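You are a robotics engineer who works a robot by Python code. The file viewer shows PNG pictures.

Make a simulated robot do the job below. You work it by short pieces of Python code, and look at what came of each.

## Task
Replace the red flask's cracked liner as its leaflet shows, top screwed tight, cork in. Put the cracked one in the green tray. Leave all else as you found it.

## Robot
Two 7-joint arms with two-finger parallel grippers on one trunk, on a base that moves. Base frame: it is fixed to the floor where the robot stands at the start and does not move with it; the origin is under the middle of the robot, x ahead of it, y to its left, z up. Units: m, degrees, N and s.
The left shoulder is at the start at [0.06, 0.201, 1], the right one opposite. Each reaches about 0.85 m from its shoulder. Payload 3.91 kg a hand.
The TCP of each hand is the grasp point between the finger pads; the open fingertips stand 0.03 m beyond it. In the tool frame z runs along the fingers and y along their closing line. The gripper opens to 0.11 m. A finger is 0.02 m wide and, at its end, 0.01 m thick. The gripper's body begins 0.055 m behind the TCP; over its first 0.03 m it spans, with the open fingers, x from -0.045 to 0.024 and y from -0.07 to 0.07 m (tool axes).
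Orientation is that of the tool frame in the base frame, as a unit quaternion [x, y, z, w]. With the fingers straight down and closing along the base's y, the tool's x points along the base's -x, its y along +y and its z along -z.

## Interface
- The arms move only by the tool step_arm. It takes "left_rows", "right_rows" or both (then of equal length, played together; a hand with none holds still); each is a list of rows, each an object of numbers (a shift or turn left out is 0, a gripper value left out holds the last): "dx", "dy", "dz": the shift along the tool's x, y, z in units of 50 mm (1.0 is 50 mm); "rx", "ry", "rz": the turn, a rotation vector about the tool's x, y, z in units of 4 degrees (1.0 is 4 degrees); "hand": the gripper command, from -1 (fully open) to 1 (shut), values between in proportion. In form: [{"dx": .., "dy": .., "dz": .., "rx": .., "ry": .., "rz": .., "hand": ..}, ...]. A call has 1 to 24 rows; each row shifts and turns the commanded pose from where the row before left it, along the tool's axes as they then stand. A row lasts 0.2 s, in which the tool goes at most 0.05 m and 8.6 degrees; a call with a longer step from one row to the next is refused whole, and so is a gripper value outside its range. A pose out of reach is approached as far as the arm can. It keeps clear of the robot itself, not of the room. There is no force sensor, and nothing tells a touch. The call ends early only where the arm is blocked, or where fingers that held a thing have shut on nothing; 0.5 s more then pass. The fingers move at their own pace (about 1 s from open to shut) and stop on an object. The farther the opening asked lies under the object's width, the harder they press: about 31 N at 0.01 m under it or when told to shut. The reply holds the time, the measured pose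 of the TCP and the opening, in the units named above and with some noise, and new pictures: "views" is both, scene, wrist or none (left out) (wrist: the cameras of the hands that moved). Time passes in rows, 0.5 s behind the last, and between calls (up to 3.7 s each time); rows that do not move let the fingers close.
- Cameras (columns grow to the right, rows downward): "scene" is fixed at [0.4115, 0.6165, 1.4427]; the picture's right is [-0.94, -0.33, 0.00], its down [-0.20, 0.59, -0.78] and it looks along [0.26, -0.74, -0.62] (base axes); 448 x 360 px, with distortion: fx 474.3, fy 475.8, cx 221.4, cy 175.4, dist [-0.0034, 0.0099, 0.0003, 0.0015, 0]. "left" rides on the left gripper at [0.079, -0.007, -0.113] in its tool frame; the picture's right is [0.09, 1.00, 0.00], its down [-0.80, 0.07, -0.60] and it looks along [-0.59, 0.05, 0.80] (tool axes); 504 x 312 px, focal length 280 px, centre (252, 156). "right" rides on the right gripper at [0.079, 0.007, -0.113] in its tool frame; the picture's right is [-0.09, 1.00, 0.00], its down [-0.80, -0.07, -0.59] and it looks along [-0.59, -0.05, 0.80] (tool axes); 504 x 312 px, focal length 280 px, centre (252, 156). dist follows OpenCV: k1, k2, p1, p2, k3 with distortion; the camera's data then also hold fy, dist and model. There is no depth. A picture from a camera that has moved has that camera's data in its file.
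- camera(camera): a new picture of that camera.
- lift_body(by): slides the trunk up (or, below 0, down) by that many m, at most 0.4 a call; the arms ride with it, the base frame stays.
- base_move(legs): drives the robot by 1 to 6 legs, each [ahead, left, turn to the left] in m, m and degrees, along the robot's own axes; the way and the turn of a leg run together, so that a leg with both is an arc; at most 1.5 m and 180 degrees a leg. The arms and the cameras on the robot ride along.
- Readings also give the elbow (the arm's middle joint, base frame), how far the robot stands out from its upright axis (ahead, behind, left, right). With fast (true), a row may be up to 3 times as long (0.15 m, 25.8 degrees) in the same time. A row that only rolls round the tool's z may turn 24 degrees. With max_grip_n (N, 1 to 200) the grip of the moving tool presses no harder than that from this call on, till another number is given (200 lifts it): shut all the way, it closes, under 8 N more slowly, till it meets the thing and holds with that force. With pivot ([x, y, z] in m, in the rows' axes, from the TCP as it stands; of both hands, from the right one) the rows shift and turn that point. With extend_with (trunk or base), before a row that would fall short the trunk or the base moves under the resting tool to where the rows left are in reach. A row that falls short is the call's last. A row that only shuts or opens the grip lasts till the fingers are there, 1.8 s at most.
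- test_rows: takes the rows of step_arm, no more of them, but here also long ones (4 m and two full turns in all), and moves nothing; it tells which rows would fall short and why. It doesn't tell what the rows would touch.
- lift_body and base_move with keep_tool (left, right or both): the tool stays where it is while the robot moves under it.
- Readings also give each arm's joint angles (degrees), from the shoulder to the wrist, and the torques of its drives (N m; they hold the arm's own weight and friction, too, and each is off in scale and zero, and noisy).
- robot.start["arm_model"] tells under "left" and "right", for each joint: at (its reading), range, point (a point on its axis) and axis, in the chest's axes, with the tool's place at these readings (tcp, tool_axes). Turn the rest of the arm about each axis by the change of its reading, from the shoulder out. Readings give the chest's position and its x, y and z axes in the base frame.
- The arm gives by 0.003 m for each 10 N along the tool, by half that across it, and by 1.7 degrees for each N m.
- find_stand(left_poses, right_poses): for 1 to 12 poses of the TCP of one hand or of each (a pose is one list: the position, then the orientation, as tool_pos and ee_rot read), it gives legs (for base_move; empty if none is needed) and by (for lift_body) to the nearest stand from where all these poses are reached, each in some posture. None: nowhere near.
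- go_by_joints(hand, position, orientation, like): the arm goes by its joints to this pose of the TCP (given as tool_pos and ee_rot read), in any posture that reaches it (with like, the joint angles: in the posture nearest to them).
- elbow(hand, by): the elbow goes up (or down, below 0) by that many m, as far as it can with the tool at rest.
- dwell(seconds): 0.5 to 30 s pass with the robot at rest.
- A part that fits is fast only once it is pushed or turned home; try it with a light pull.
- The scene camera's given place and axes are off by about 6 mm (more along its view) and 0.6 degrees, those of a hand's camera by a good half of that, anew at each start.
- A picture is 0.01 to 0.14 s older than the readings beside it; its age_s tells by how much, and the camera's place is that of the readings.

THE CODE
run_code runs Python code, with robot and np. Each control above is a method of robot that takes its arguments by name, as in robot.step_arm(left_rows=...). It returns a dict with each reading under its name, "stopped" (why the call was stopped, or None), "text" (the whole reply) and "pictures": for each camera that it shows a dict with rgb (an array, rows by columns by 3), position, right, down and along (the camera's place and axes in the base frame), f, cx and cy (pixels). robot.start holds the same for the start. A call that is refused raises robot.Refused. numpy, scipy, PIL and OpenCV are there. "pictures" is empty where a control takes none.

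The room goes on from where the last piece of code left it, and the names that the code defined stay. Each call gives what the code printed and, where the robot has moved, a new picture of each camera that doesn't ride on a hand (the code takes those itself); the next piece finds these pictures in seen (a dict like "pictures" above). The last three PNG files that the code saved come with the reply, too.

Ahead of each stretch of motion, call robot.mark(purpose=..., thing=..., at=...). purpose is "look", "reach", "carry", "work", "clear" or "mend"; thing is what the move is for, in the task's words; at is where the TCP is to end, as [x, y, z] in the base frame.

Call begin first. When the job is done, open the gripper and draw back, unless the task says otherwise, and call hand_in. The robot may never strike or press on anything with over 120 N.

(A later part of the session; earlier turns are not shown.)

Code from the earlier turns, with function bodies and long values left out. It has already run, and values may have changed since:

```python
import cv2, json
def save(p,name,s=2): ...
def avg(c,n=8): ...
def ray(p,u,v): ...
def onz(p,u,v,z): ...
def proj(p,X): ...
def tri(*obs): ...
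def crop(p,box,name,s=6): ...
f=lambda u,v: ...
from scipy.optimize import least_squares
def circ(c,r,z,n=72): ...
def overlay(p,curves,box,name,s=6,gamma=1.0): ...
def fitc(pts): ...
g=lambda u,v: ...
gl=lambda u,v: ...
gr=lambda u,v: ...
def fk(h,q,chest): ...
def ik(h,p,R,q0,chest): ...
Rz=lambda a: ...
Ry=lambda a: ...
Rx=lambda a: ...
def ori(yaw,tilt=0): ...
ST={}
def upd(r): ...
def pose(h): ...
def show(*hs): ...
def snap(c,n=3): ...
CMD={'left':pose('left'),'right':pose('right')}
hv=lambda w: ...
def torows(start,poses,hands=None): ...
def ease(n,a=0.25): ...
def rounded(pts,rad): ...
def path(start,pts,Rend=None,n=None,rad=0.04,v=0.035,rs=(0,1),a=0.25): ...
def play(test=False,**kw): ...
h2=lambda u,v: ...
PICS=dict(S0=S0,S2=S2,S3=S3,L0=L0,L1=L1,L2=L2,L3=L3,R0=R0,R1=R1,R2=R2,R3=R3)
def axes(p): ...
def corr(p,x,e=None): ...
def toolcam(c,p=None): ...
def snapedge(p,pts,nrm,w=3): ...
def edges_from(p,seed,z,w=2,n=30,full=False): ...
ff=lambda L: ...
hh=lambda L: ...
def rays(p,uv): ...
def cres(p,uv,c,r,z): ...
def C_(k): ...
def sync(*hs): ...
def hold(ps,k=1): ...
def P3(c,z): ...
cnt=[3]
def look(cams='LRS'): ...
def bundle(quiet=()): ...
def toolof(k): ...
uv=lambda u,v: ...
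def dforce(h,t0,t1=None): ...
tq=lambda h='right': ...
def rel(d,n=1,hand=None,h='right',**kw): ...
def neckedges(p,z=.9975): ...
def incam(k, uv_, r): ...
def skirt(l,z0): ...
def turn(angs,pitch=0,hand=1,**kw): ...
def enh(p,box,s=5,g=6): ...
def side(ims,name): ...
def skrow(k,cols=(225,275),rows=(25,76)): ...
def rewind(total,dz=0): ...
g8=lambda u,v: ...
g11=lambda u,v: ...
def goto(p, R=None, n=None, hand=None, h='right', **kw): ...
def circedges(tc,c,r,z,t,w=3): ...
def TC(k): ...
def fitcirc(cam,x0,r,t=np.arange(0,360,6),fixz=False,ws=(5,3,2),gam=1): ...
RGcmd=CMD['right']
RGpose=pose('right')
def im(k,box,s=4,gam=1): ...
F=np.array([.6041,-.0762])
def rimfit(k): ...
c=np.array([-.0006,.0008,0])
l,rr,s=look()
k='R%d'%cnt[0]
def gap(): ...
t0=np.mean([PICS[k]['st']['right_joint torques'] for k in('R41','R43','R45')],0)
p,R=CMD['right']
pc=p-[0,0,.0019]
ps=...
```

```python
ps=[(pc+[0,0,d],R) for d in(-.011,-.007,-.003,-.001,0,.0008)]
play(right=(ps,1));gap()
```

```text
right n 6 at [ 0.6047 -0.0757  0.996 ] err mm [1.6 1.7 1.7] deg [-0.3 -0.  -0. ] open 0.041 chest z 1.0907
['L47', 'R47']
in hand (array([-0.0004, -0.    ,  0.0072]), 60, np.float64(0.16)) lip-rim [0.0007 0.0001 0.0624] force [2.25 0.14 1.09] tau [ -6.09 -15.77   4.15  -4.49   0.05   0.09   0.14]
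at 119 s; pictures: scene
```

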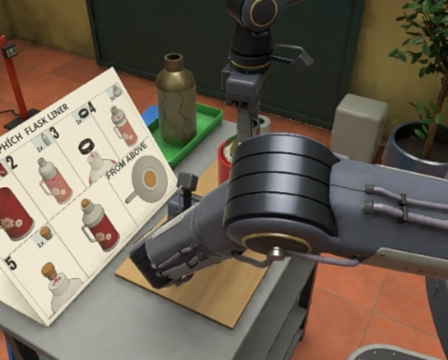

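```python
def shift(a,b,box):
    A=PICS[a]['rgb'][box[1]:box[3],box[0]:box[2]].astype(np.float32).mean(2);B=PICS[b]['rgb'][box[1]:box[3],box[0]:box[2]].astype(np.float32).mean(2)
    try:
        _,W=cv2.findTransformECC(A,B,np.eye(2,3,dtype=np.float32),cv2.MOTION_TRANSLATION,(3,200,1e-7),None,3);return W[:,2].round(2)
    except Exception as e:return None
ks=['L4','L5','L8','L9','L10','L11','L12','L13','L14','L15','L17','L18','L19','L20','L21','L24','L27','L29','L31','L32','L35','L37','L41','L42','L43','L44','L45','L46','L47']
for a,b in zip(ks,ks[1:]):print(a,b,'room',shift(a,b,(370,10,480,110)),'handle',shift(a,b,(230,78,265,100)),'flower',shift(a,b,(293,135,303,160)),PICS[b]['st']['left_tool_pos'],PICS[b]['st']['left_joint torques'])
```

```text
L4 L5 room [-0.03  0.08] handle [-0.05  0.  ] flower [ 0.14 -0.42] [0.6176, 0.0152, 0.8886] [-6.44, -18.01, 3.51, -3.03, 0.79, 0.64, -0.07]
L5 L8 room [ 0.4  -0.01] handle [-0.09 -0.02] flower [-0.13 -0.27] [0.6176, 0.0151, 0.8886] [-6.14, -17.46, 3.46, -3.38, 0.82, 0.74, -0.02]
L8 L9 room [-0.08 -0.09] handle [0.02 0.05] flower [ 0.02 -0.03] [0.6176, 0.0151, 0.8886] [-5.83, -17.49, 3.43, -3.49, 0.86, 0.72, -0.02]
L9 L10 room [-1.15  0.86] handle [-0.21 -0.05] flower [-0.93 -0.49] [0.6174, 0.015, 0.8886] [-5.75, -17.72, 3.23, -4.15, 0.96, 0.38, -0.05]
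L10 L11 room [1.44 0.96] handle [0.02 0.06] flower [-0.18  0.3 ] [0.6174, 0.0148, 0.8886] [-5.46, -16.95, 2.41, -2.84, 0.14, 0.46, -0.22]
L11 L12 room [-0.24  0.07] handle [ 0.02 -0.02] flower [-0.86  0.55] [0.6175, 0.0148, 0.8886] [-5.44, -17.17, 2.0, -2.79, 0.04, 0.31, -0.15]
L12 L13 room [ 0.03 -0.15] handle [-0.06  0.03] flower [-0.95  0.81] [0.6174, 0.0151, 0.8885] [-5.48, -17.02, 2.18, -2.56, 0.07, 0.31, -0.19]
L13 L14 room [-0.82 -0.63] handle [ 0.04 -0.01] flower [-0.59  0.05] [0.6162, 0.0145, 0.8884] [-4.98, -17.16, 1.88, -3.12, 0.23, 0.08, -0.19]
L14 L15 room [0.39 1.13] handle [-0.02 -0.02] flower [-0.01  0.11] [0.6165, 0.0145, 0.8882] [-5.07, -16.91, 2.11, -3.06, 0.18, 0.16, -0.16]
L15 L17 room [ 0.24 -1.33] handle [-0.01 -0.04] flower [-0.1 -0.3] [0.6165, 0.0145, 0.8883] [-4.78, -16.68, 1.96, -3.04, 0.17, 0.23, -0.19]
L17 L18 room [-0.19  0.32] handle [ 0.01 -0.01] flower [0.   0.15] [0.6164, 0.0145, 0.8882] [-5.15, -16.8, 2.1, -3.24, 0.22, 0.26, -0.08]
L18 L19 room [-0.21  0.19] handle [ 0.07 -0.06] flower [-0.03  0.  ] [0.6165, 0.0146, 0.8882] [-5.19, -16.62, 2.31, -3.26, 0.3, 0.24, -0.14]
L19 L20 room [ 0.2  -0.57] handle [ 0.15 -0.1 ] flower [-0.24  0.3 ] [0.6165, 0.0146, 0.8882] [-5.64, -16.31, 2.52, -3.28, 0.29, 0.29, -0.11]
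L20 L21 room [-0.02  0.39] handle [-0.11  0.04] flower [-0.12 -0.31] [0.6166, 0.0149, 0.8882] [-5.2, -16.39, 2.37, -3.18, 0.28, 0.27, -0.12]
L21 L24 room [ 0.08 -0.13] handle [-0.02 -0.02] flower [-0.    0.03] [0.6166, 0.015, 0.8882] [-5.49, -16.63, 2.33, -3.01, 0.24, 0.23, -0.1]
L24 L27 room [ 0.23 -0.19] handle [-0.12 -0.  ] flower [ 0.02 -0.11] [0.6167, 0.0163, 0.8884] [-5.65, -16.1, 2.41, -3.07, 0.2, 0.29, -0.13]
L27 L29 room [-0.17  0.22] handle [0.05 0.  ] flower [-1.22  0.65] [0.6167, 0.0164, 0.8884] [-5.95, -16.83, 2.45, -2.8, 0.21, 0.21, -0.08]
L29 L31 room [0.07 0.01] handle [-0.03  0.01] flower [-0.46  0.39] [0.6168, 0.0164, 0.8884] [-5.9, -16.89, 2.36, -2.74, 0.18, 0.2, -0.08]
L31 L32 room [ 0.01 -0.35] handle [ 0.19 -0.  ] flower [ 0.06 -0.05] [0.6168, 0.0163, 0.8885] [-6.02, -16.03, 2.56, -2.75, 0.26, 0.16, -0.07]
L32 L35 room [0.07 0.04] handle [ 0.01 -0.02] flower [-0.82  0.47] [0.6168, 0.0164, 0.8885] [-5.98, -15.98, 2.58, -3.04, 0.25, 0.33, -0.07]
L35 L37 room [-0.    0.04] handle [-0.03 -0.01] flower [ 0.02 -0.04] [0.6168, 0.0164, 0.8885] [-6.05, -16.44, 2.57, -2.81, 0.2, 0.26, -0.08]
L37 L41 room [0.05 0.09] handle [-0.07 -0.  ] flower [0.01 0.02] [0.6168, 0.0166, 0.8884] [-5.93, -16.04, 2.52, -2.79, 0.22, 0.26, -0.07]
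L41 L42 room [ 0.2  -0.19] handle [-0.01 -0.01] flower [-0.35  0.25] [0.6168, 0.0165, 0.8884] [-5.75, -15.85, 2.44, -2.7, 0.15, 0.49, -0.09]
L42 L43 room [-0.19  0.19] handle [ 0.02 -0.01] flower [ 0.01 -0.  ] [0.6168, 0.0166, 0.8885] [-5.98, -16.13, 2.46, -2.79, 0.2, 0.31, -0.07]
L43 L44 room [ 0.07 -0.3 ] handle [-0.01  0.01] flower [-0.45  0.23] [0.6167, 0.0165, 0.8884] [-6.11, -16.6, 2.21, -2.47, 0.06, 0.37, -0.06]
L44 L45 room [-0.36  0.25] handle [0.01 0.01] flower [-0.01 -0.01] [0.6168, 0.0166, 0.8885] [-5.88, -16.25, 2.58, -2.75, 0.28, 0.27, -0.06]
L45 L46 room [ 0.81 -0.26] handle [ 0.   -0.05] flower [ 0.   -0.05] [0.6167, 0.0168, 0.8883] [-6.01, -15.84, 2.94, -2.08, 0.22, 0.47, -0.11]
L46 L47 room [-0.53 -0.17] handle [-0.   -0.01] flower [ 0.22 -0.21] [0.6167, 0.0167, 0.8885] [-6.17, -16.51, 2.76, -2.69, 0.38, 0.35, -0.04]
at 119 s; pictures: none, as the robot has not moved
```

```python
pc=pc+[-.0005,-.0003,0]
ps=[(pc+[0,0,d],R) for d in(.004,.012,.025,.037,.042,.04,.036,.033,.030,.027,.024,.021,.0185,.016,.0135,.011,.009,.007,.005,.0035)]
play(right=(ps,1));gap()
ps=[(pc+[0,0,d],R) for d in(.002,.0005,-.001,-.003,-.006,-.009,-.011,-.012,-.012)]
play(right=(ps,1));gap()
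```

```text
right n 20 at [ 0.6042 -0.0781  0.9987] err mm [ 1.6 -0.4  1.7] deg [-0.3  0.1 -0.2] open 0.041 chest z 1.0908
['L48', 'R48']
in hand (array([-0.0001, -0.    ,  0.0068]), 60, np.float64(0.14)) lip-rim [ 0.0001 -0.0006  0.0648] force [-1.39  0.07  0.27] tau [ -5.45 -15.43   3.93  -5.15   0.11   0.39   0.08]
right n 9 at [ 0.6037 -0.076   0.9943] err mm [ 1.1  1.7 12.8] deg [-0.3  0.1 -0.1] open 0.041 chest z 1.0906
['L49', 'R49']
in hand (array([-0.0002, -0.0001,  0.0069]), 60, np.float64(0.26)) lip-rim [ 0.0001 -0.0005  0.0606] force [-5.08 -3.15 24.38] tau [-2.99 -5.09  0.87 -0.9   0.13 -0.67  0.09]
at 125 s; pictures: scene
```

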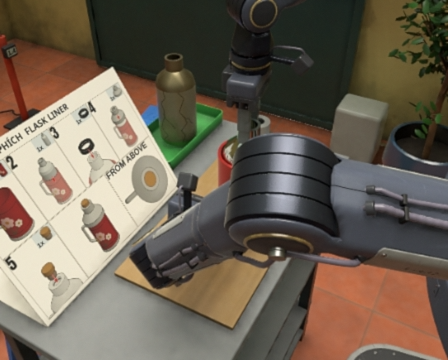

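```python
robot.mark(purpose='clear',thing="new liner",at=list(P3(F,1.05)))
play(right=([(pc+[0,0,d],R) for d in(-.008,-.004,-.0035,-.0035,-.0035)],[1,1,hv(.072),hv(.072),hv(.072)]));gap()
save(PICS['R%d'%cnt[0]],'a.png',2)
robot.mark(purpose='reach',thing="sealing ring",at=list(RGpose[0]))
q=RGcmd[0]
pr=path(CMD['right'],[P3(F,1.065),P3(q,1.05),q+[0,0,.001]],RGcmd[1],rad=.1,v=.045,a=.2,rs=(.15,.7))
print(len(pr),play(test=True,right=(pr,hv(.072)))['text'])
play(right=(pr,hv(.072)))
rr,s=look('RS');print(fitcirc(TC('R%d'%cnt[0]),[0,0,.02],.0253,gam=.6));save(rr,'b.png',2);side([im(k,(210,90,290,170),8,.7) for k in('S25','S%d'%cnt[0])],'c.png')
```

```text
right n 5 at [ 0.6021 -0.0752  0.9904] err mm [-0.5  2.5  0.4] deg [-0.2  0.1 -0.1] open 0.0721 chest z 1.0905
['L50', 'R50']
in hand (array([-0.0009, -0.0011,  0.0042]), 58, np.float64(0.2)) lip-rim [-0.0006 -0.0014  0.0606] force [-0.23 -0.01  3.43] tau [ -5.55 -14.59   3.58  -4.45   0.04   0.04   0.07]
15 every row is in reach
right n 15 at [ 0.5559 -0.3098  0.7752] err mm [ 1.5 -0.9  1.9] deg [-0.2  0.1  0.1] open 0.0721 chest z 1.0896
['R51', 'S51']
(array([0.0009, 0.0006, 0.0227]), 60, np.float64(0.1))
at 130 s; pictures: scene, a.png, b.png, c.png
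```

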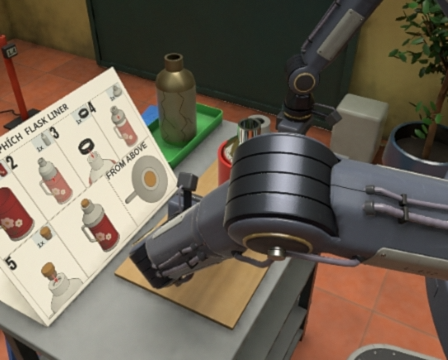

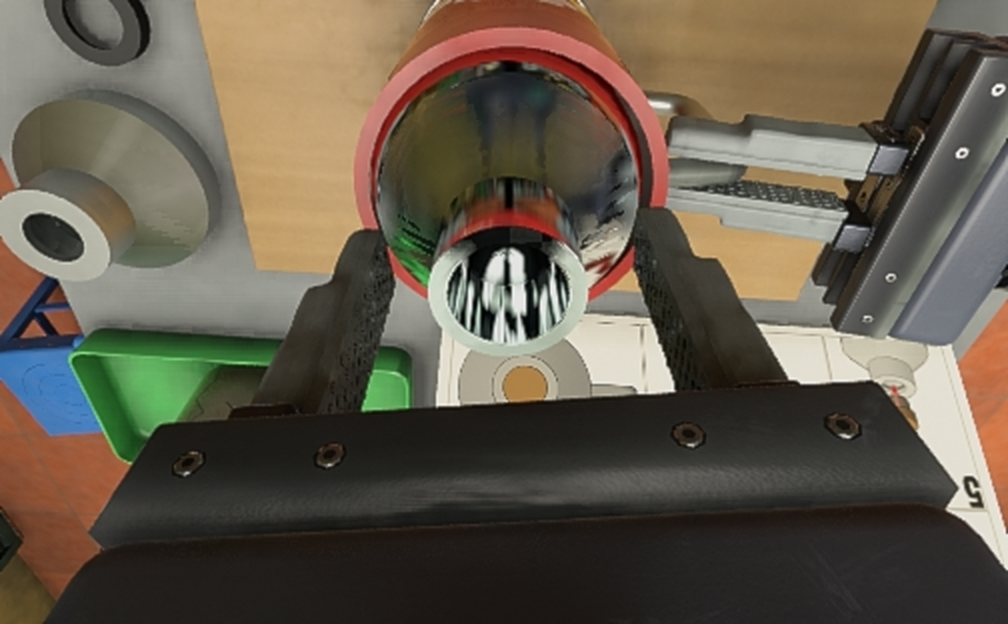

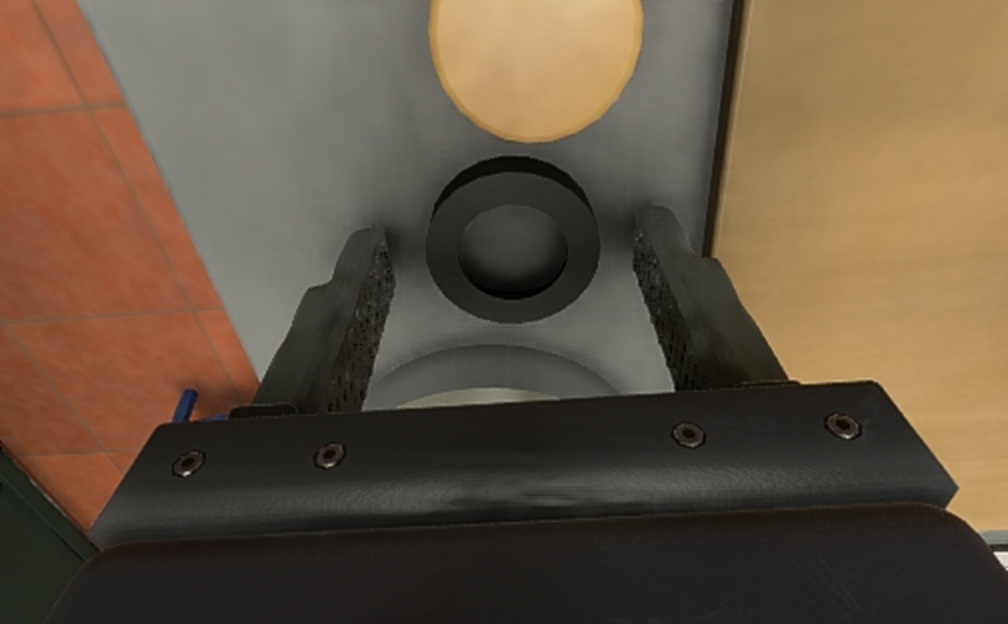

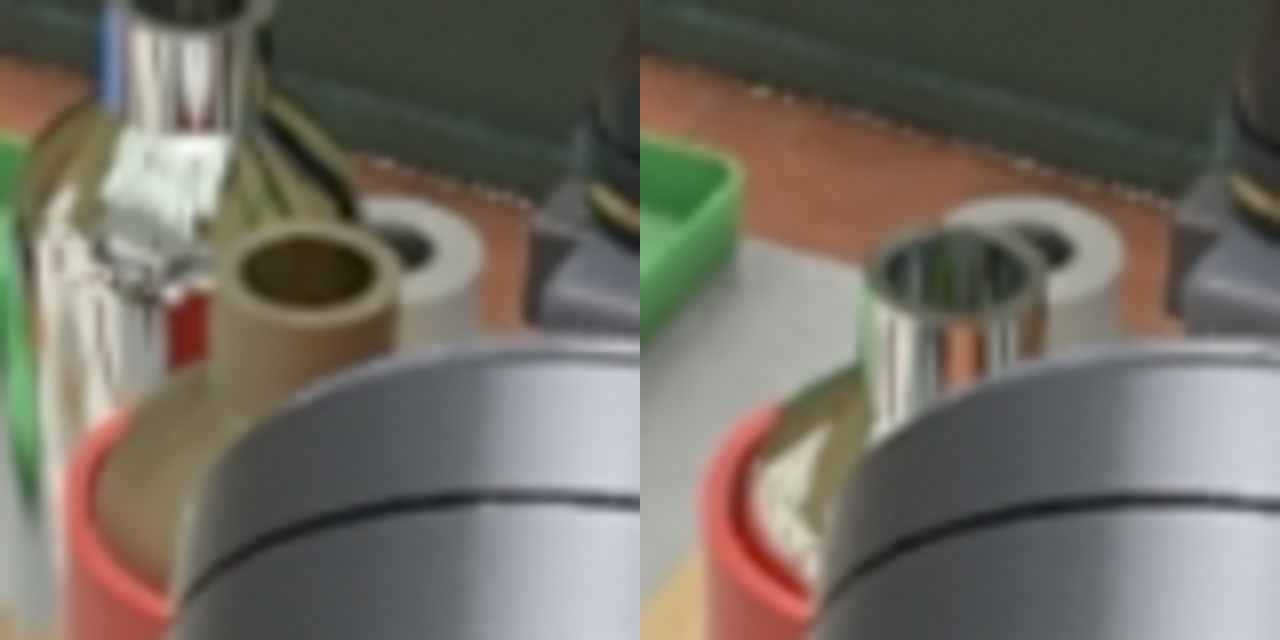

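```python
robot.mark(purpose='carry',thing="sealing ring",at=list(P3(F,1.011)))
p,R=CMD['right'];p=p+R@[.0005,.0002,.0018]
play(right=([(p,R)]*2,[hv(.066),1]))
rr,=look('R');a=fitcirc(TC('R%d'%cnt[0]),[0,0,.02],.0253,gam=.6);print(a)
LP=np.array([.6030,-.0770])
pr=path(CMD['right'],[P3(p,1.06),P3(LP-[.001,.002],1.06),P3(LP-[.001,.002],1.038)],R,rad=.08,v=.045,a=.25)
print(len(pr),play(test=True,right=(pr,1))['text'])
play(right=(pr,1))
l,rr,s=look();k='R%d'%cnt[0];a=fitcirc(TC(k),[0,0,.02],.0253,gam=.6);print(a)
zt=ST['right_tool_pos'][2]
print('ring',fitcirc(rr,[*LP,zt-a[0][2]],.0253,gam=.6),'lip',fitcirc(rr,[*LP,.987],.0212,t=np.r_[140:225:4,-35:35:4],ws=(3,2,1.5)),'rim',rimfit(k));crop(rr,(170,0,340,175),'b.png',6)
```

```text
right n 2 at [ 0.5549 -0.3099  0.7738] err mm [ 0.9 -1.3  2.3] deg [-0.2  0.5  0. ] open 0.05 chest z 1.0896
['R52']
(array([-0.0002,  0.    ,  0.0201]), 60, np.float64(0.12))
16 every row is in reach
right n 16 at [ 0.6028 -0.0779  1.038 ] err mm [0.8 1.1 0. ] deg [-0.2  0.5  0. ] open 0.05 chest z 1.0895
['L53', 'R53', 'S53']
(array([-0.0004, -0.    ,  0.0204]), 60, np.float64(0.15))
ring (array([ 0.6026, -0.078 ,  1.0178]), 60, np.float64(0.2)) lip (array([ 0.6016, -0.0779,  0.987 ]), 39, np.float64(0.11)) rim (array([ 0.6027, -0.0764,  0.9259]), 48, np.float64(0.1))
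at 135 s; pictures: scene, b.png
```

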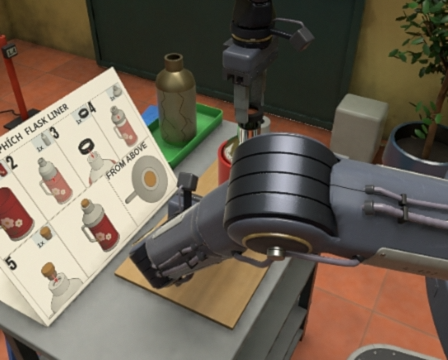

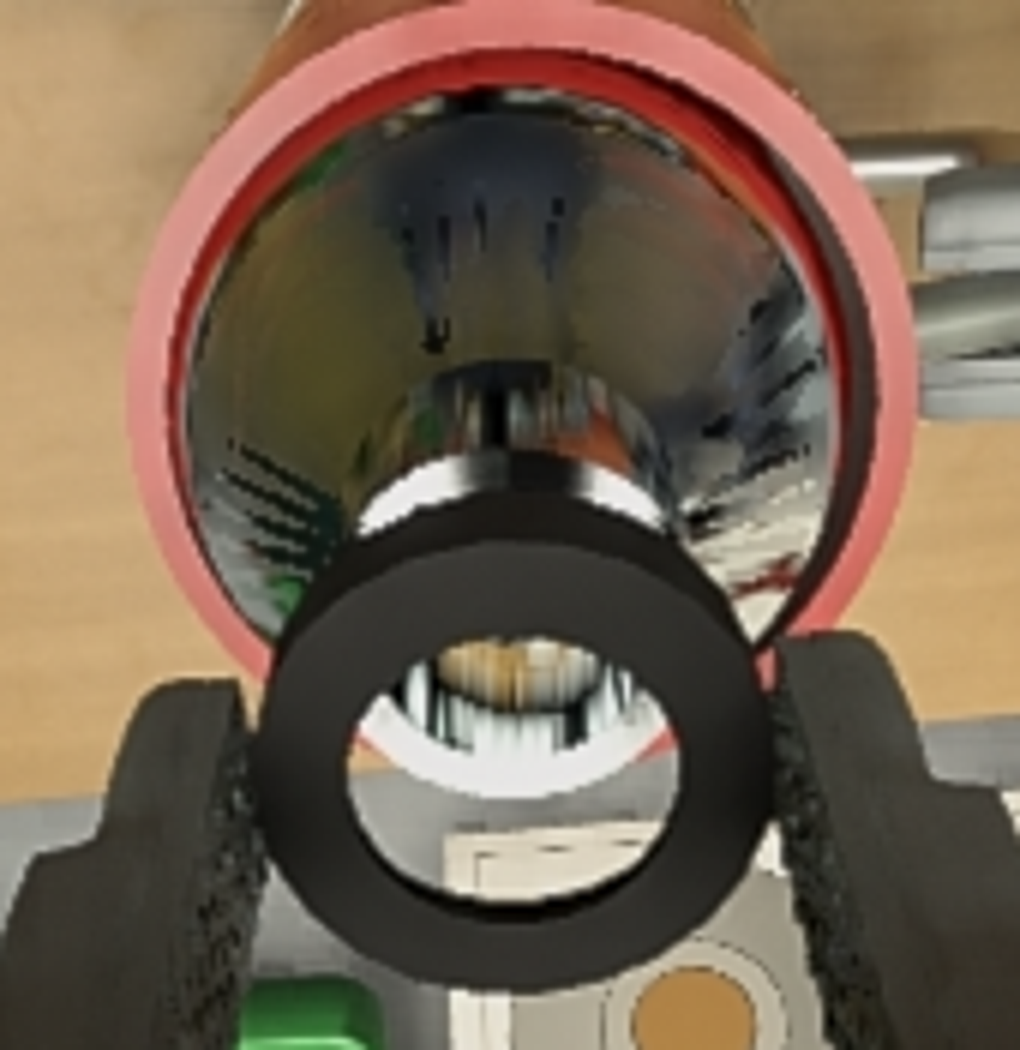

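```python
def ringstate():
    l,rr=look('LR');k='R%d'%cnt[0];a=fitcirc(TC(k),[0,0,.02],.0253,gam=.6);b=fitcirc(rr,[*LP,ST['right_tool_pos'][2]-a[0][2]],.0253,gam=.6);c=rimfit(k)
    print('in hand',a,'ring-rim',(b[0]-c[0]).round(4),'force',dforce('right',t0)[:3],tq());crop(rr,(170,0,340,175),'b.png',6);return b[0]-c[0]
t0=tq();p,R=CMD['right'];R=Ry(-.3)@R
play(right=([(p+[-.0005,0,-d],R) for d in(.004,.01,.0145,.016)],1));ringstate()
```

```text
right n 4 at [ 0.605  -0.0782  1.0244] err mm [3.5 0.8 2.4] deg [-0.1  0.2  0.1] open 0.05 chest z 1.0895
['L54', 'R54']
in hand (array([-0.0004, -0.    ,  0.0204]), 60, np.float64(0.18)) ring-rim [ 0.0002 -0.0024  0.077 ] force [-0.23 -0.71  0.98] [-5.210e+00 -1.436e+01  3.560e+00 -4.480e+00  1.000e-02 -6.000e-02
  1.200e-01]
at 136 s; pictures: scene, b.png
```

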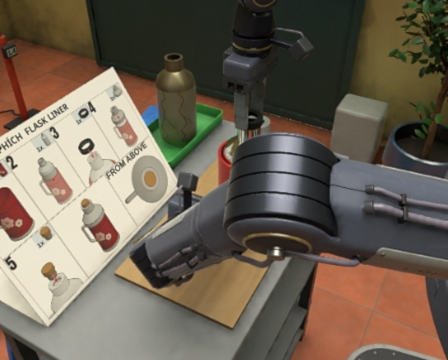

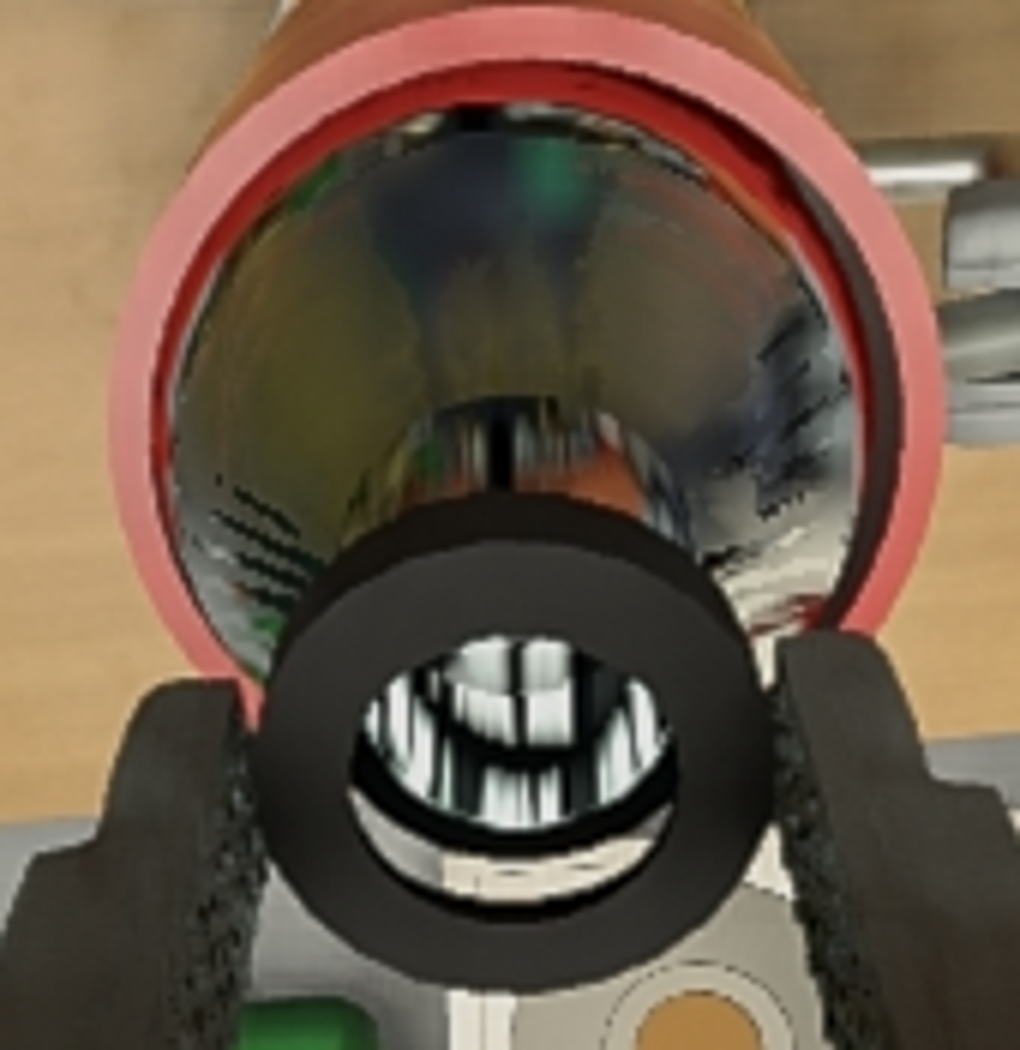

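```python
np.set_printoptions(suppress=True)
robot.mark(purpose='work',thing="sealing ring",at=list(P3(F,1.011)))
t0=tq();p,R=CMD['right'];p=p+[-.001,.0005,0]
play(right=([(p+[0,0,-d],R) for d in(.0015,.003,.005,.007,.009,.011,.013,.0145)],1));ringstate()
```

```text
right n 8 at [ 0.6015 -0.0779  1.0125] err mm [1.  0.6 5. ] deg [-0.1  0.2  0.1] open 0.05 chest z 1.0896
['L55', 'R55']
in hand (array([-0.0004, -0.    ,  0.0204]), 60, np.float64(0.12)) ring-rim [-0.0022 -0.0012  0.0655] force [-3.35 -2.23  5.73] [ -5.03 -11.19   2.76  -3.54   0.21  -0.06   0.06]
at 137 s; pictures: scene, b.png
```

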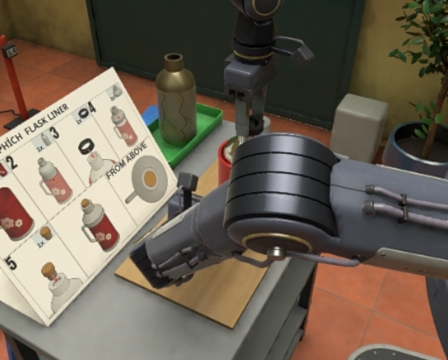

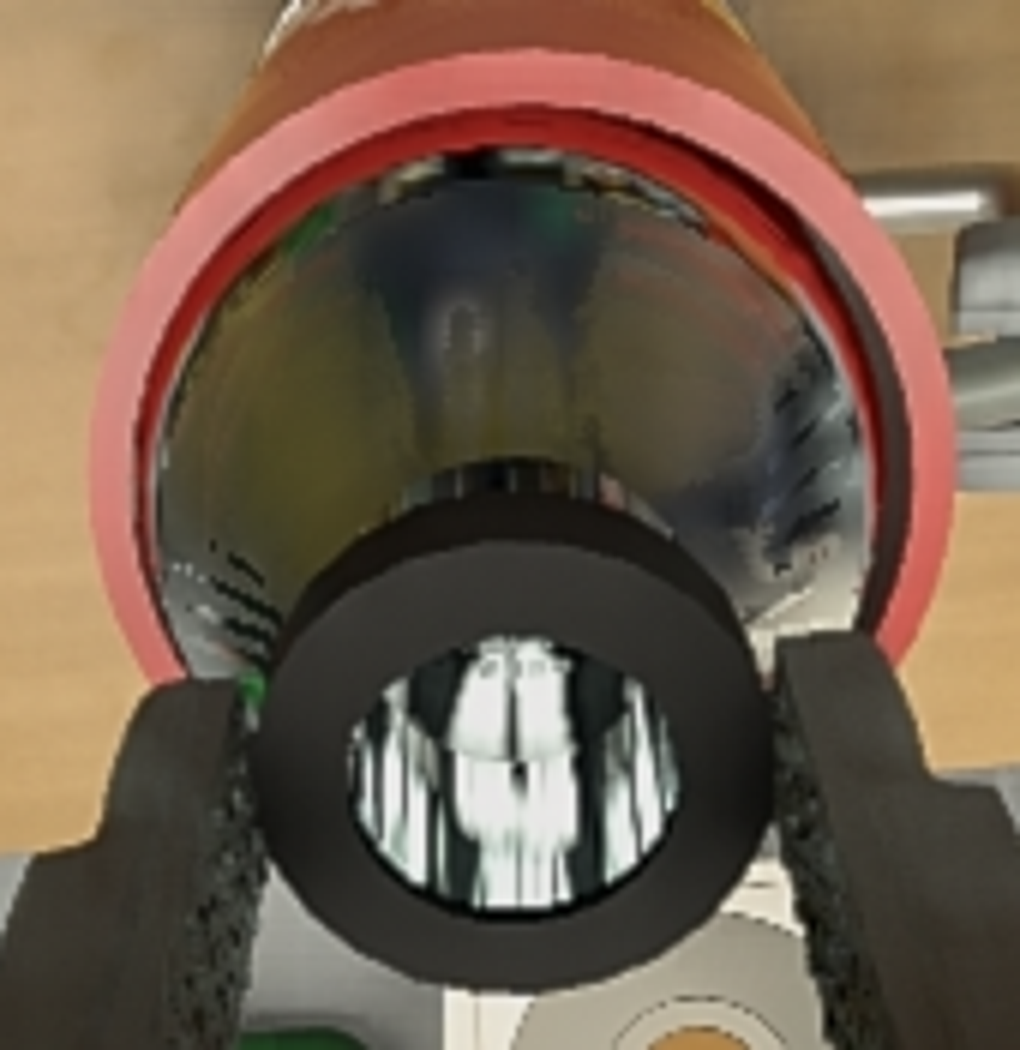

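```python
pcr=CMD['right'][0]+[.0006,0,.003]
p,R=CMD['right']
play(right=([(pcr+[0,0,-d],R) for d in(.005,.007,.009,.009)],1));ringstate()
x=fitcirc(C_('R23'),[*F,.991],.0253,gam=.6)[0]-rimfit('R23')[0];print('orig',x)
```

```text
right n 4 at [ 0.6018 -0.0779  1.0123] err mm [ 0.7  0.6 10.8] deg [-0.1  0.2  0.1] open 0.05 chest z 1.0907
['L56', 'R56']
in hand (array([-0.0006, -0.    ,  0.0206]), 60, np.float64(0.18)) ring-rim [-0.0018 -0.0012  0.065 ] force [-4.92 -2.41 19.36] [-2.98 -5.76  0.61 -1.08  0.01 -0.64  0.11]
orig [-0.0003 -0.0005  0.0648]
at 138 s; pictures: scene, b.png
```

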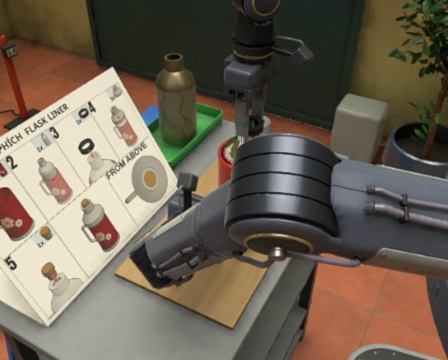

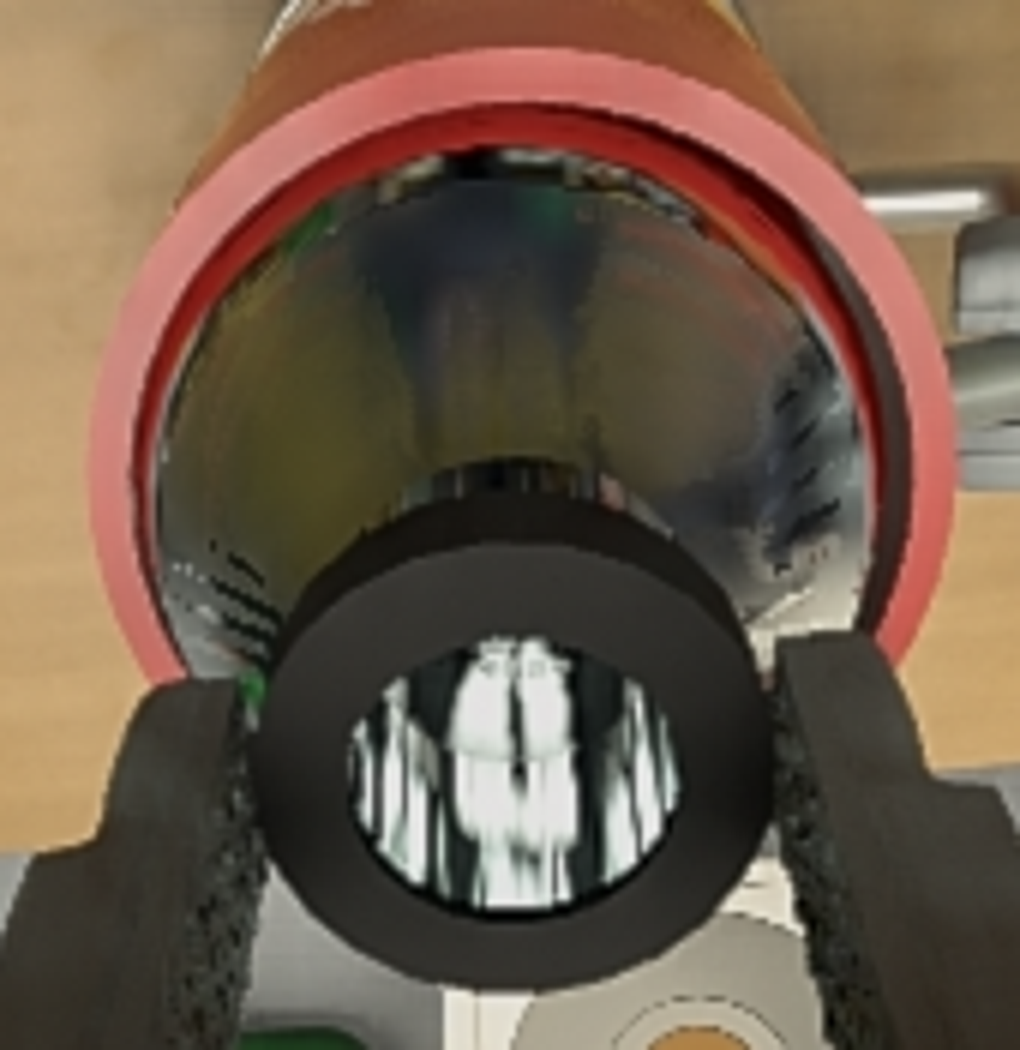

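```python
t0=np.mean([PICS[k]['st']['right_joint torques'] for k in('R53','R54')],0)
play(right=([(pcr+[0,0,-d],R) for d in(.006,.003,.001,.0005)],1));z=ringstate()
for i in range(2):
    if z[2]>.0662 or tq()[1]-t0[1]<-1.1:break
    rel([0,0,.001]);z=ringstate()
side([im(k,(160,0,350,60),4) for k in('L56','L%d'%cnt[0])],'a.png')
```

```text
right n 4 at [ 0.6011 -0.0769  1.0112] err mm [-0.   1.6  1.2] deg [-0.1  0.2  0.1] open 0.05 chest z 1.0912
['L57', 'R57']
in hand (array([-0.0006, -0.    ,  0.0206]), 60, np.float64(0.18)) ring-rim [-0.0016 -0.0016  0.065 ] force [-0.35 -0.18  1.53] [ -5.13 -14.15   3.23  -4.41  -0.07  -0.17   0.14]
right n 1 at [ 0.6004 -0.0756  1.0123] err mm [-0.7  2.9  1.3] deg [-0.1  0.2  0.1] open 0.05 chest z 1.0913
['L58', 'R58']
in hand (array([-0.0006, -0.    ,  0.0207]), 60, np.float64(0.2)) ring-rim [-0.0018 -0.0007  0.0652] force [-1.57 -1.18 -0.15] [ -5.58 -14.35   3.47  -4.77  -0.02   0.09   0.13]
right n 1 at [ 0.6004 -0.0756  1.0124] err mm [-0.7  2.9  0.4] deg [-0.1  0.2  0.1] open 0.05 chest z 1.0914
['L59', 'R59']
in hand (array([-0.0006, -0.    ,  0.0206]), 60, np.float64(0.18)) ring-rim [-0.0018 -0.0007  0.0653] force [-1.24  0.37 -1.46] [ -4.93 -14.94   3.63  -5.02   0.14   0.12   0.05]
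at 140 s; pictures: scene, b.png, a.png
```

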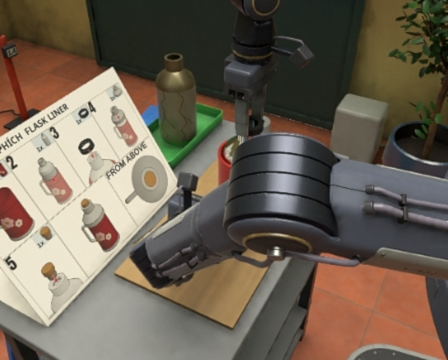

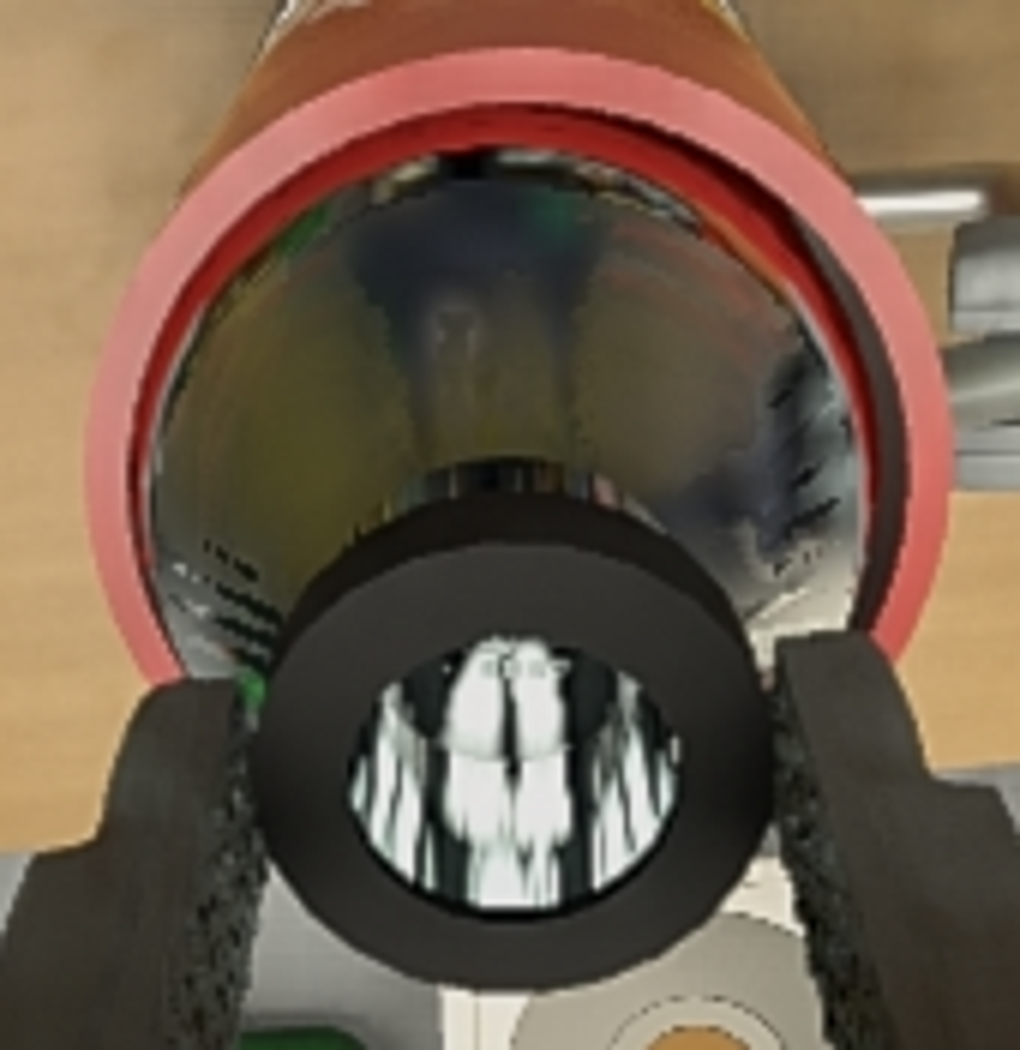

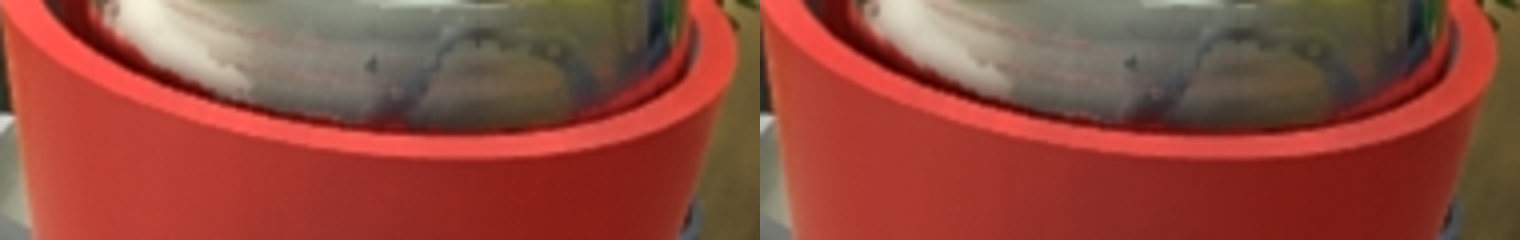

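```python
rel([0,0,.0015]);z=ringstate()
side([im(k,(160,0,350,60),4) for k in('L56','L%d'%cnt[0])],'a.png')
for a,b in[('L49','L50'),('L50','L53'),('L54','L55'),('L55','L56'),('L56','L57'),('L57','L58'),('L58','L59'),('L59','L60')]:print(a,b,shift(a,b,(178,0,215,14)),shift(a,b,(315,0,332,12)))
```

```text
right n 1 at [ 0.6007 -0.0769  1.015 ] err mm [-0.4  1.6  1.5] deg [-0.1  0.2  0.1] open 0.05 chest z 1.0914
['L60', 'R60']
in hand (array([-0.0006, -0.0001,  0.0207]), 60, np.float64(0.2)) ring-rim [-0.0017 -0.0011  0.0678] force [-1.81 -0.51 -1.18] [ -5.15 -14.64   3.73  -5.03   0.09   0.11   0.06]
L49 L50 [ 0.3  -0.07] [0.21 0.46]
L50 L53 [0.04 0.06] [-0.02  0.07]
L54 L55 [0.12 0.2 ] [-0.28  1.79]
L55 L56 [-0.47 -0.12] [-0.64  1.77]
L56 L57 [-0.03  0.08] [-0.14 -1.1 ]
L57 L58 [ 0.04 -0.04] [-0.21  1.34]
L58 L59 [0.   0.02] [-0.02  0.01]
L59 L60 [-0.01 -0.  ] [0.02 0.07]
at 141 s; pictures: scene, b.png, a.png
```

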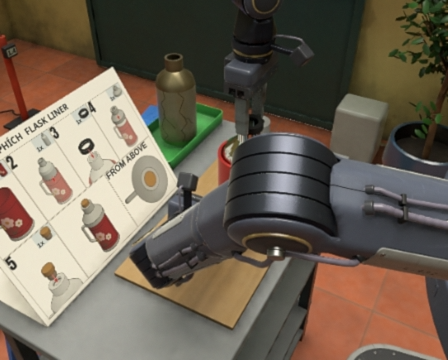

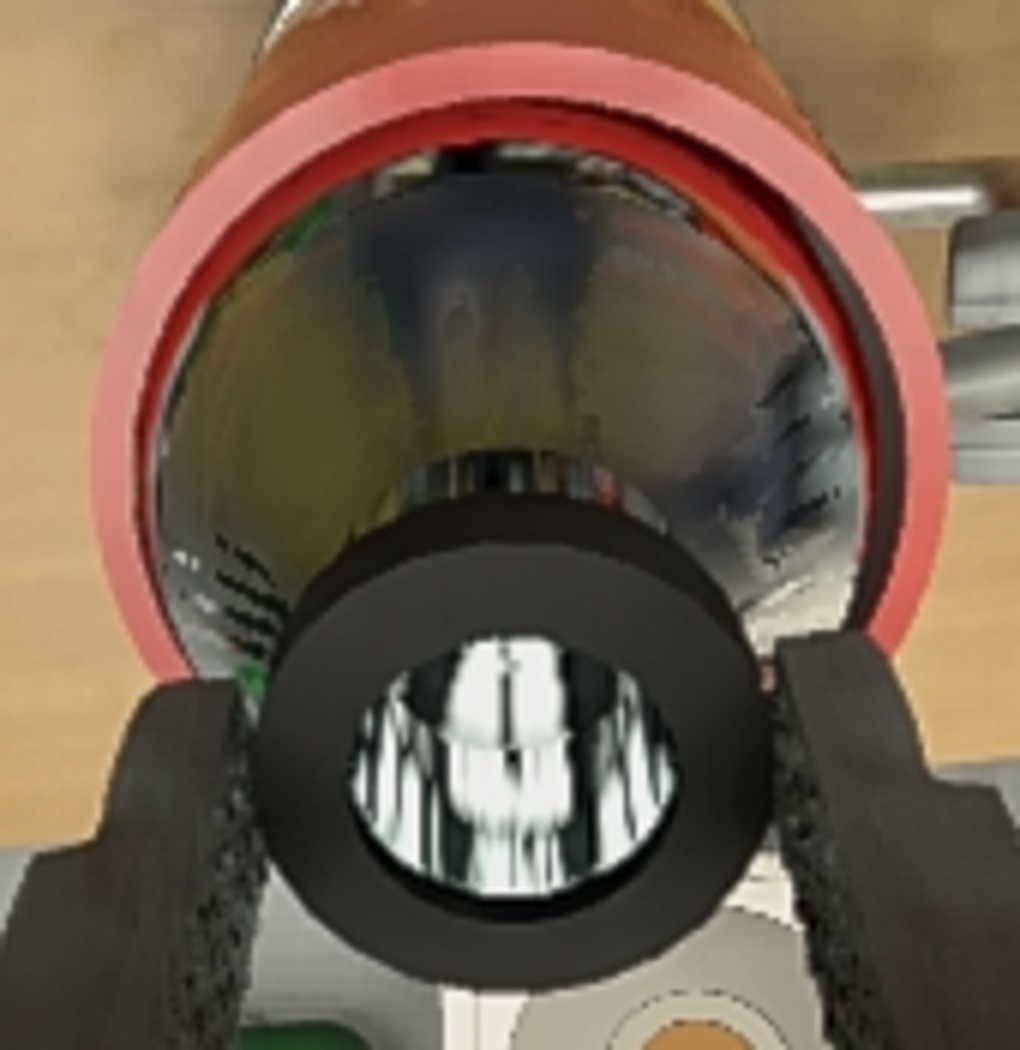

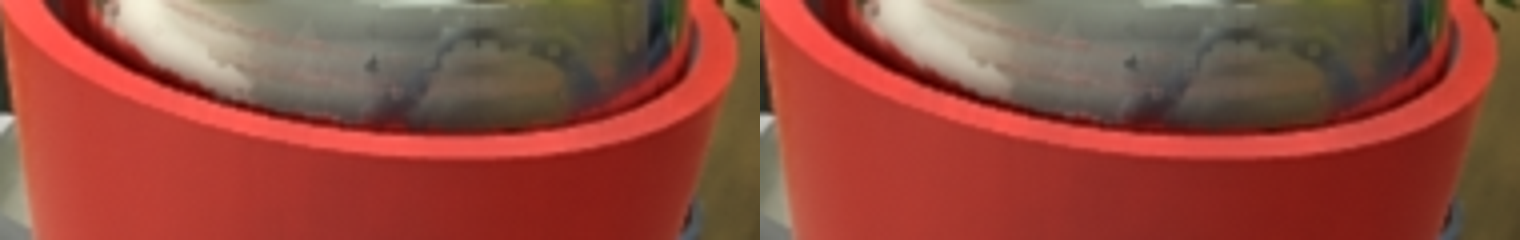

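```python
pcr=pcr+[.0004,-.0001,0]
play(right=([(pcr+[0,0,d],R) for d in(.007,.016,.024,.026,.021,.015,.012)],1));z=ringstate()
c=np.clip((np.array([-.0009,-.00145])-z[:2])*.5,-.001,.001);pcr=pcr+[*c,0];print(c)
play(right=([(pcr+[0,0,d],R) for d in(.01,.008,.006,.004,.002,0,-.003,-.006,-.008,-.008)],1));z=ringstate()
```

```text
right n 7 at [ 0.6034 -0.078   1.0234] err mm [1.9 0.6 0.9] deg [-0.1  0.2  0.1] open 0.05 chest z 1.0914
['L61', 'R61']
in hand (array([-0.0006, -0.    ,  0.0206]), 60, np.float64(0.2)) ring-rim [-0.0007 -0.002   0.077 ] force [-0.54 -0.04  0.18] [ -5.12 -14.56   3.47  -4.68  -0.01  -0.09   0.11]
[-0.0001    0.000275]
right n 10 at [ 0.6023 -0.0772  1.0112] err mm [0.9 1.1 8.7] deg [-0.5 -0.2  0. ] open 0.0503 chest z 1.0899
['L62', 'R62']
in hand (array([-0.0011,  0.    ,  0.0195]), 60, np.float64(0.31)) ring-rim [-0.0005 -0.0015  0.0647] force [-5.69 -2.48 15.25] [-3.38 -7.42  1.08 -2.05  0.06 -0.29  0.1 ]
at 145 s; pictures: scene, b.png
```

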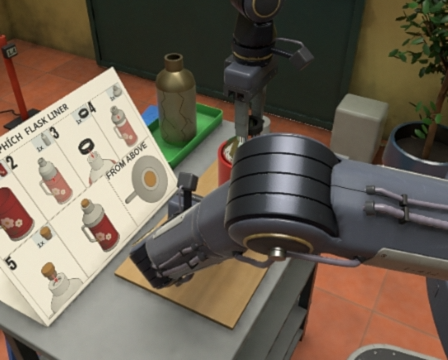

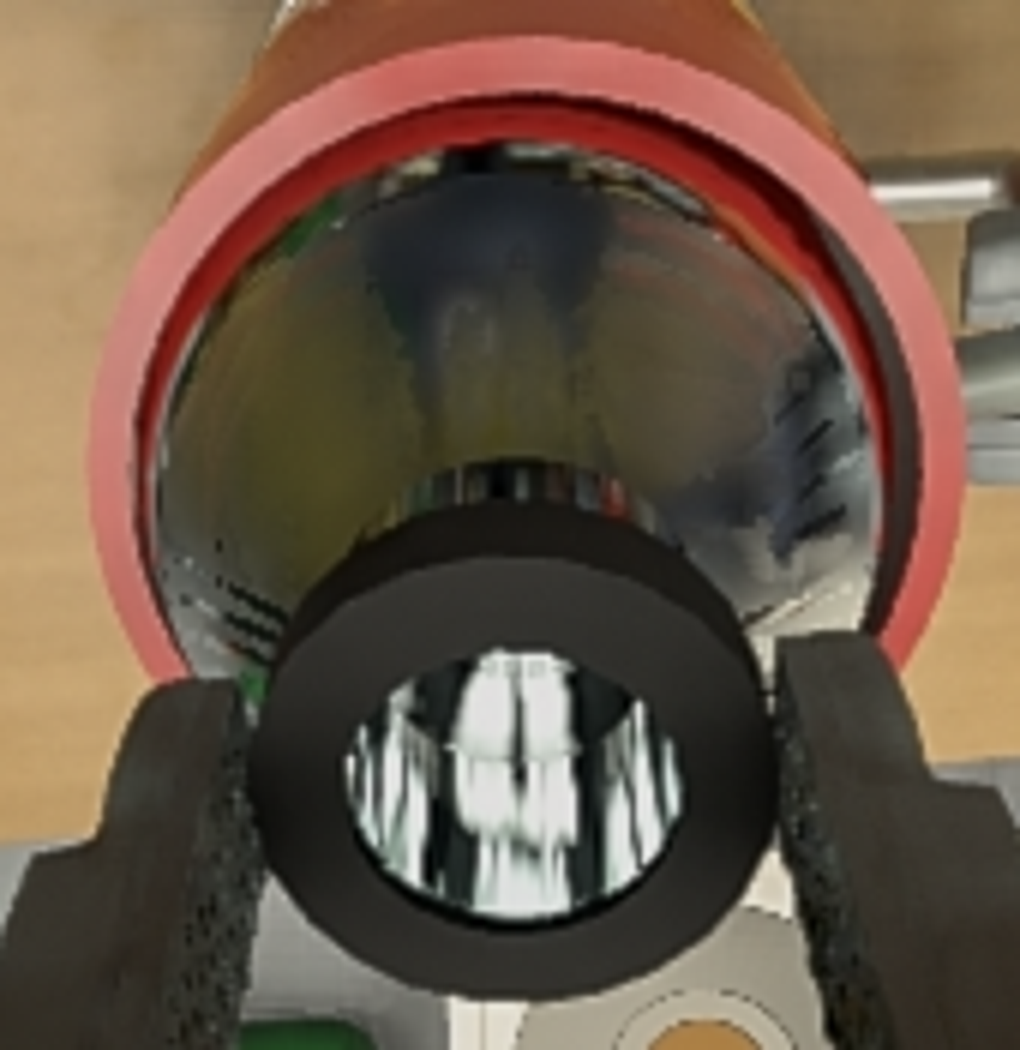

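```python
robot.mark(purpose='clear',thing="sealing ring",at=list(P3(F,1.06)))
play(right=([(pcr+[0,0,d],R) for d in(-.004,-.003,-.003,-.003)],[1,hv(.085),hv(.085),hv(.085)]))
l,rr,s=look();k='R%d'%cnt[0]
b=fitcirc(rr,[*LP,.991],.0253,gam=.6);print(b,b[0]-rimfit(k)[0])
def tiltfit(k,r,x0,gam=.6):
    cam=C_(k);x=fitcirc(cam,x0,r,gam=gam)[0];cam['rgb']=255*(cam['rgb']/255.)**gam;e=circedges(cam,x[:2],r,x[2],np.arange(0,360,3),2);d=rays(cam,e)
    def res(a):
        n=np.array([a[3],a[4],1]);W=cam['position']+d*((a[:3]-cam['position'])@n/(d@n))[:,None];return (np.linalg.norm(W-a[:3],axis=1)-r)*1700
    o=least_squares(res,[*x,0,0],loss='cauchy',f_scale=.4,x_scale=.001);return o.x[:3].round(4),np.degrees(o.x[3:]).round(1)
for kk in('R22','R56','R62',k):print(kk,tiltfit(kk,.0253,[*LP,.991]))
side([im(kk,(170,0,340,185),4,.6) for kk in('R22',k)],'b.png')
```

```text
right n 4 at [ 0.6022 -0.0773  1.0083] err mm [0.8 1.  0.8] deg [-0.1 -0.  -0.1] open 0.085 chest z 1.0902
['L63', 'R63', 'S63']
(array([ 0.6027, -0.0768,  0.9912]), 60, np.float64(0.11)) [-0.0016 -0.0012  0.065 ]
R22 (array([ 0.6042, -0.0774,  0.9905]), array([-0.3,  0.3]))
R56 (array([ 0.6007, -0.0771,  0.9907]), array([ 0.3, -0. ]))
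R62 (array([ 0.6027, -0.0789,  0.9914]), array([ 0.6, -1.2]))
R63 (array([ 0.6028, -0.0769,  0.9911]), array([-0.2,  0.1]))
at 145 s; pictures: scene, b.png
```

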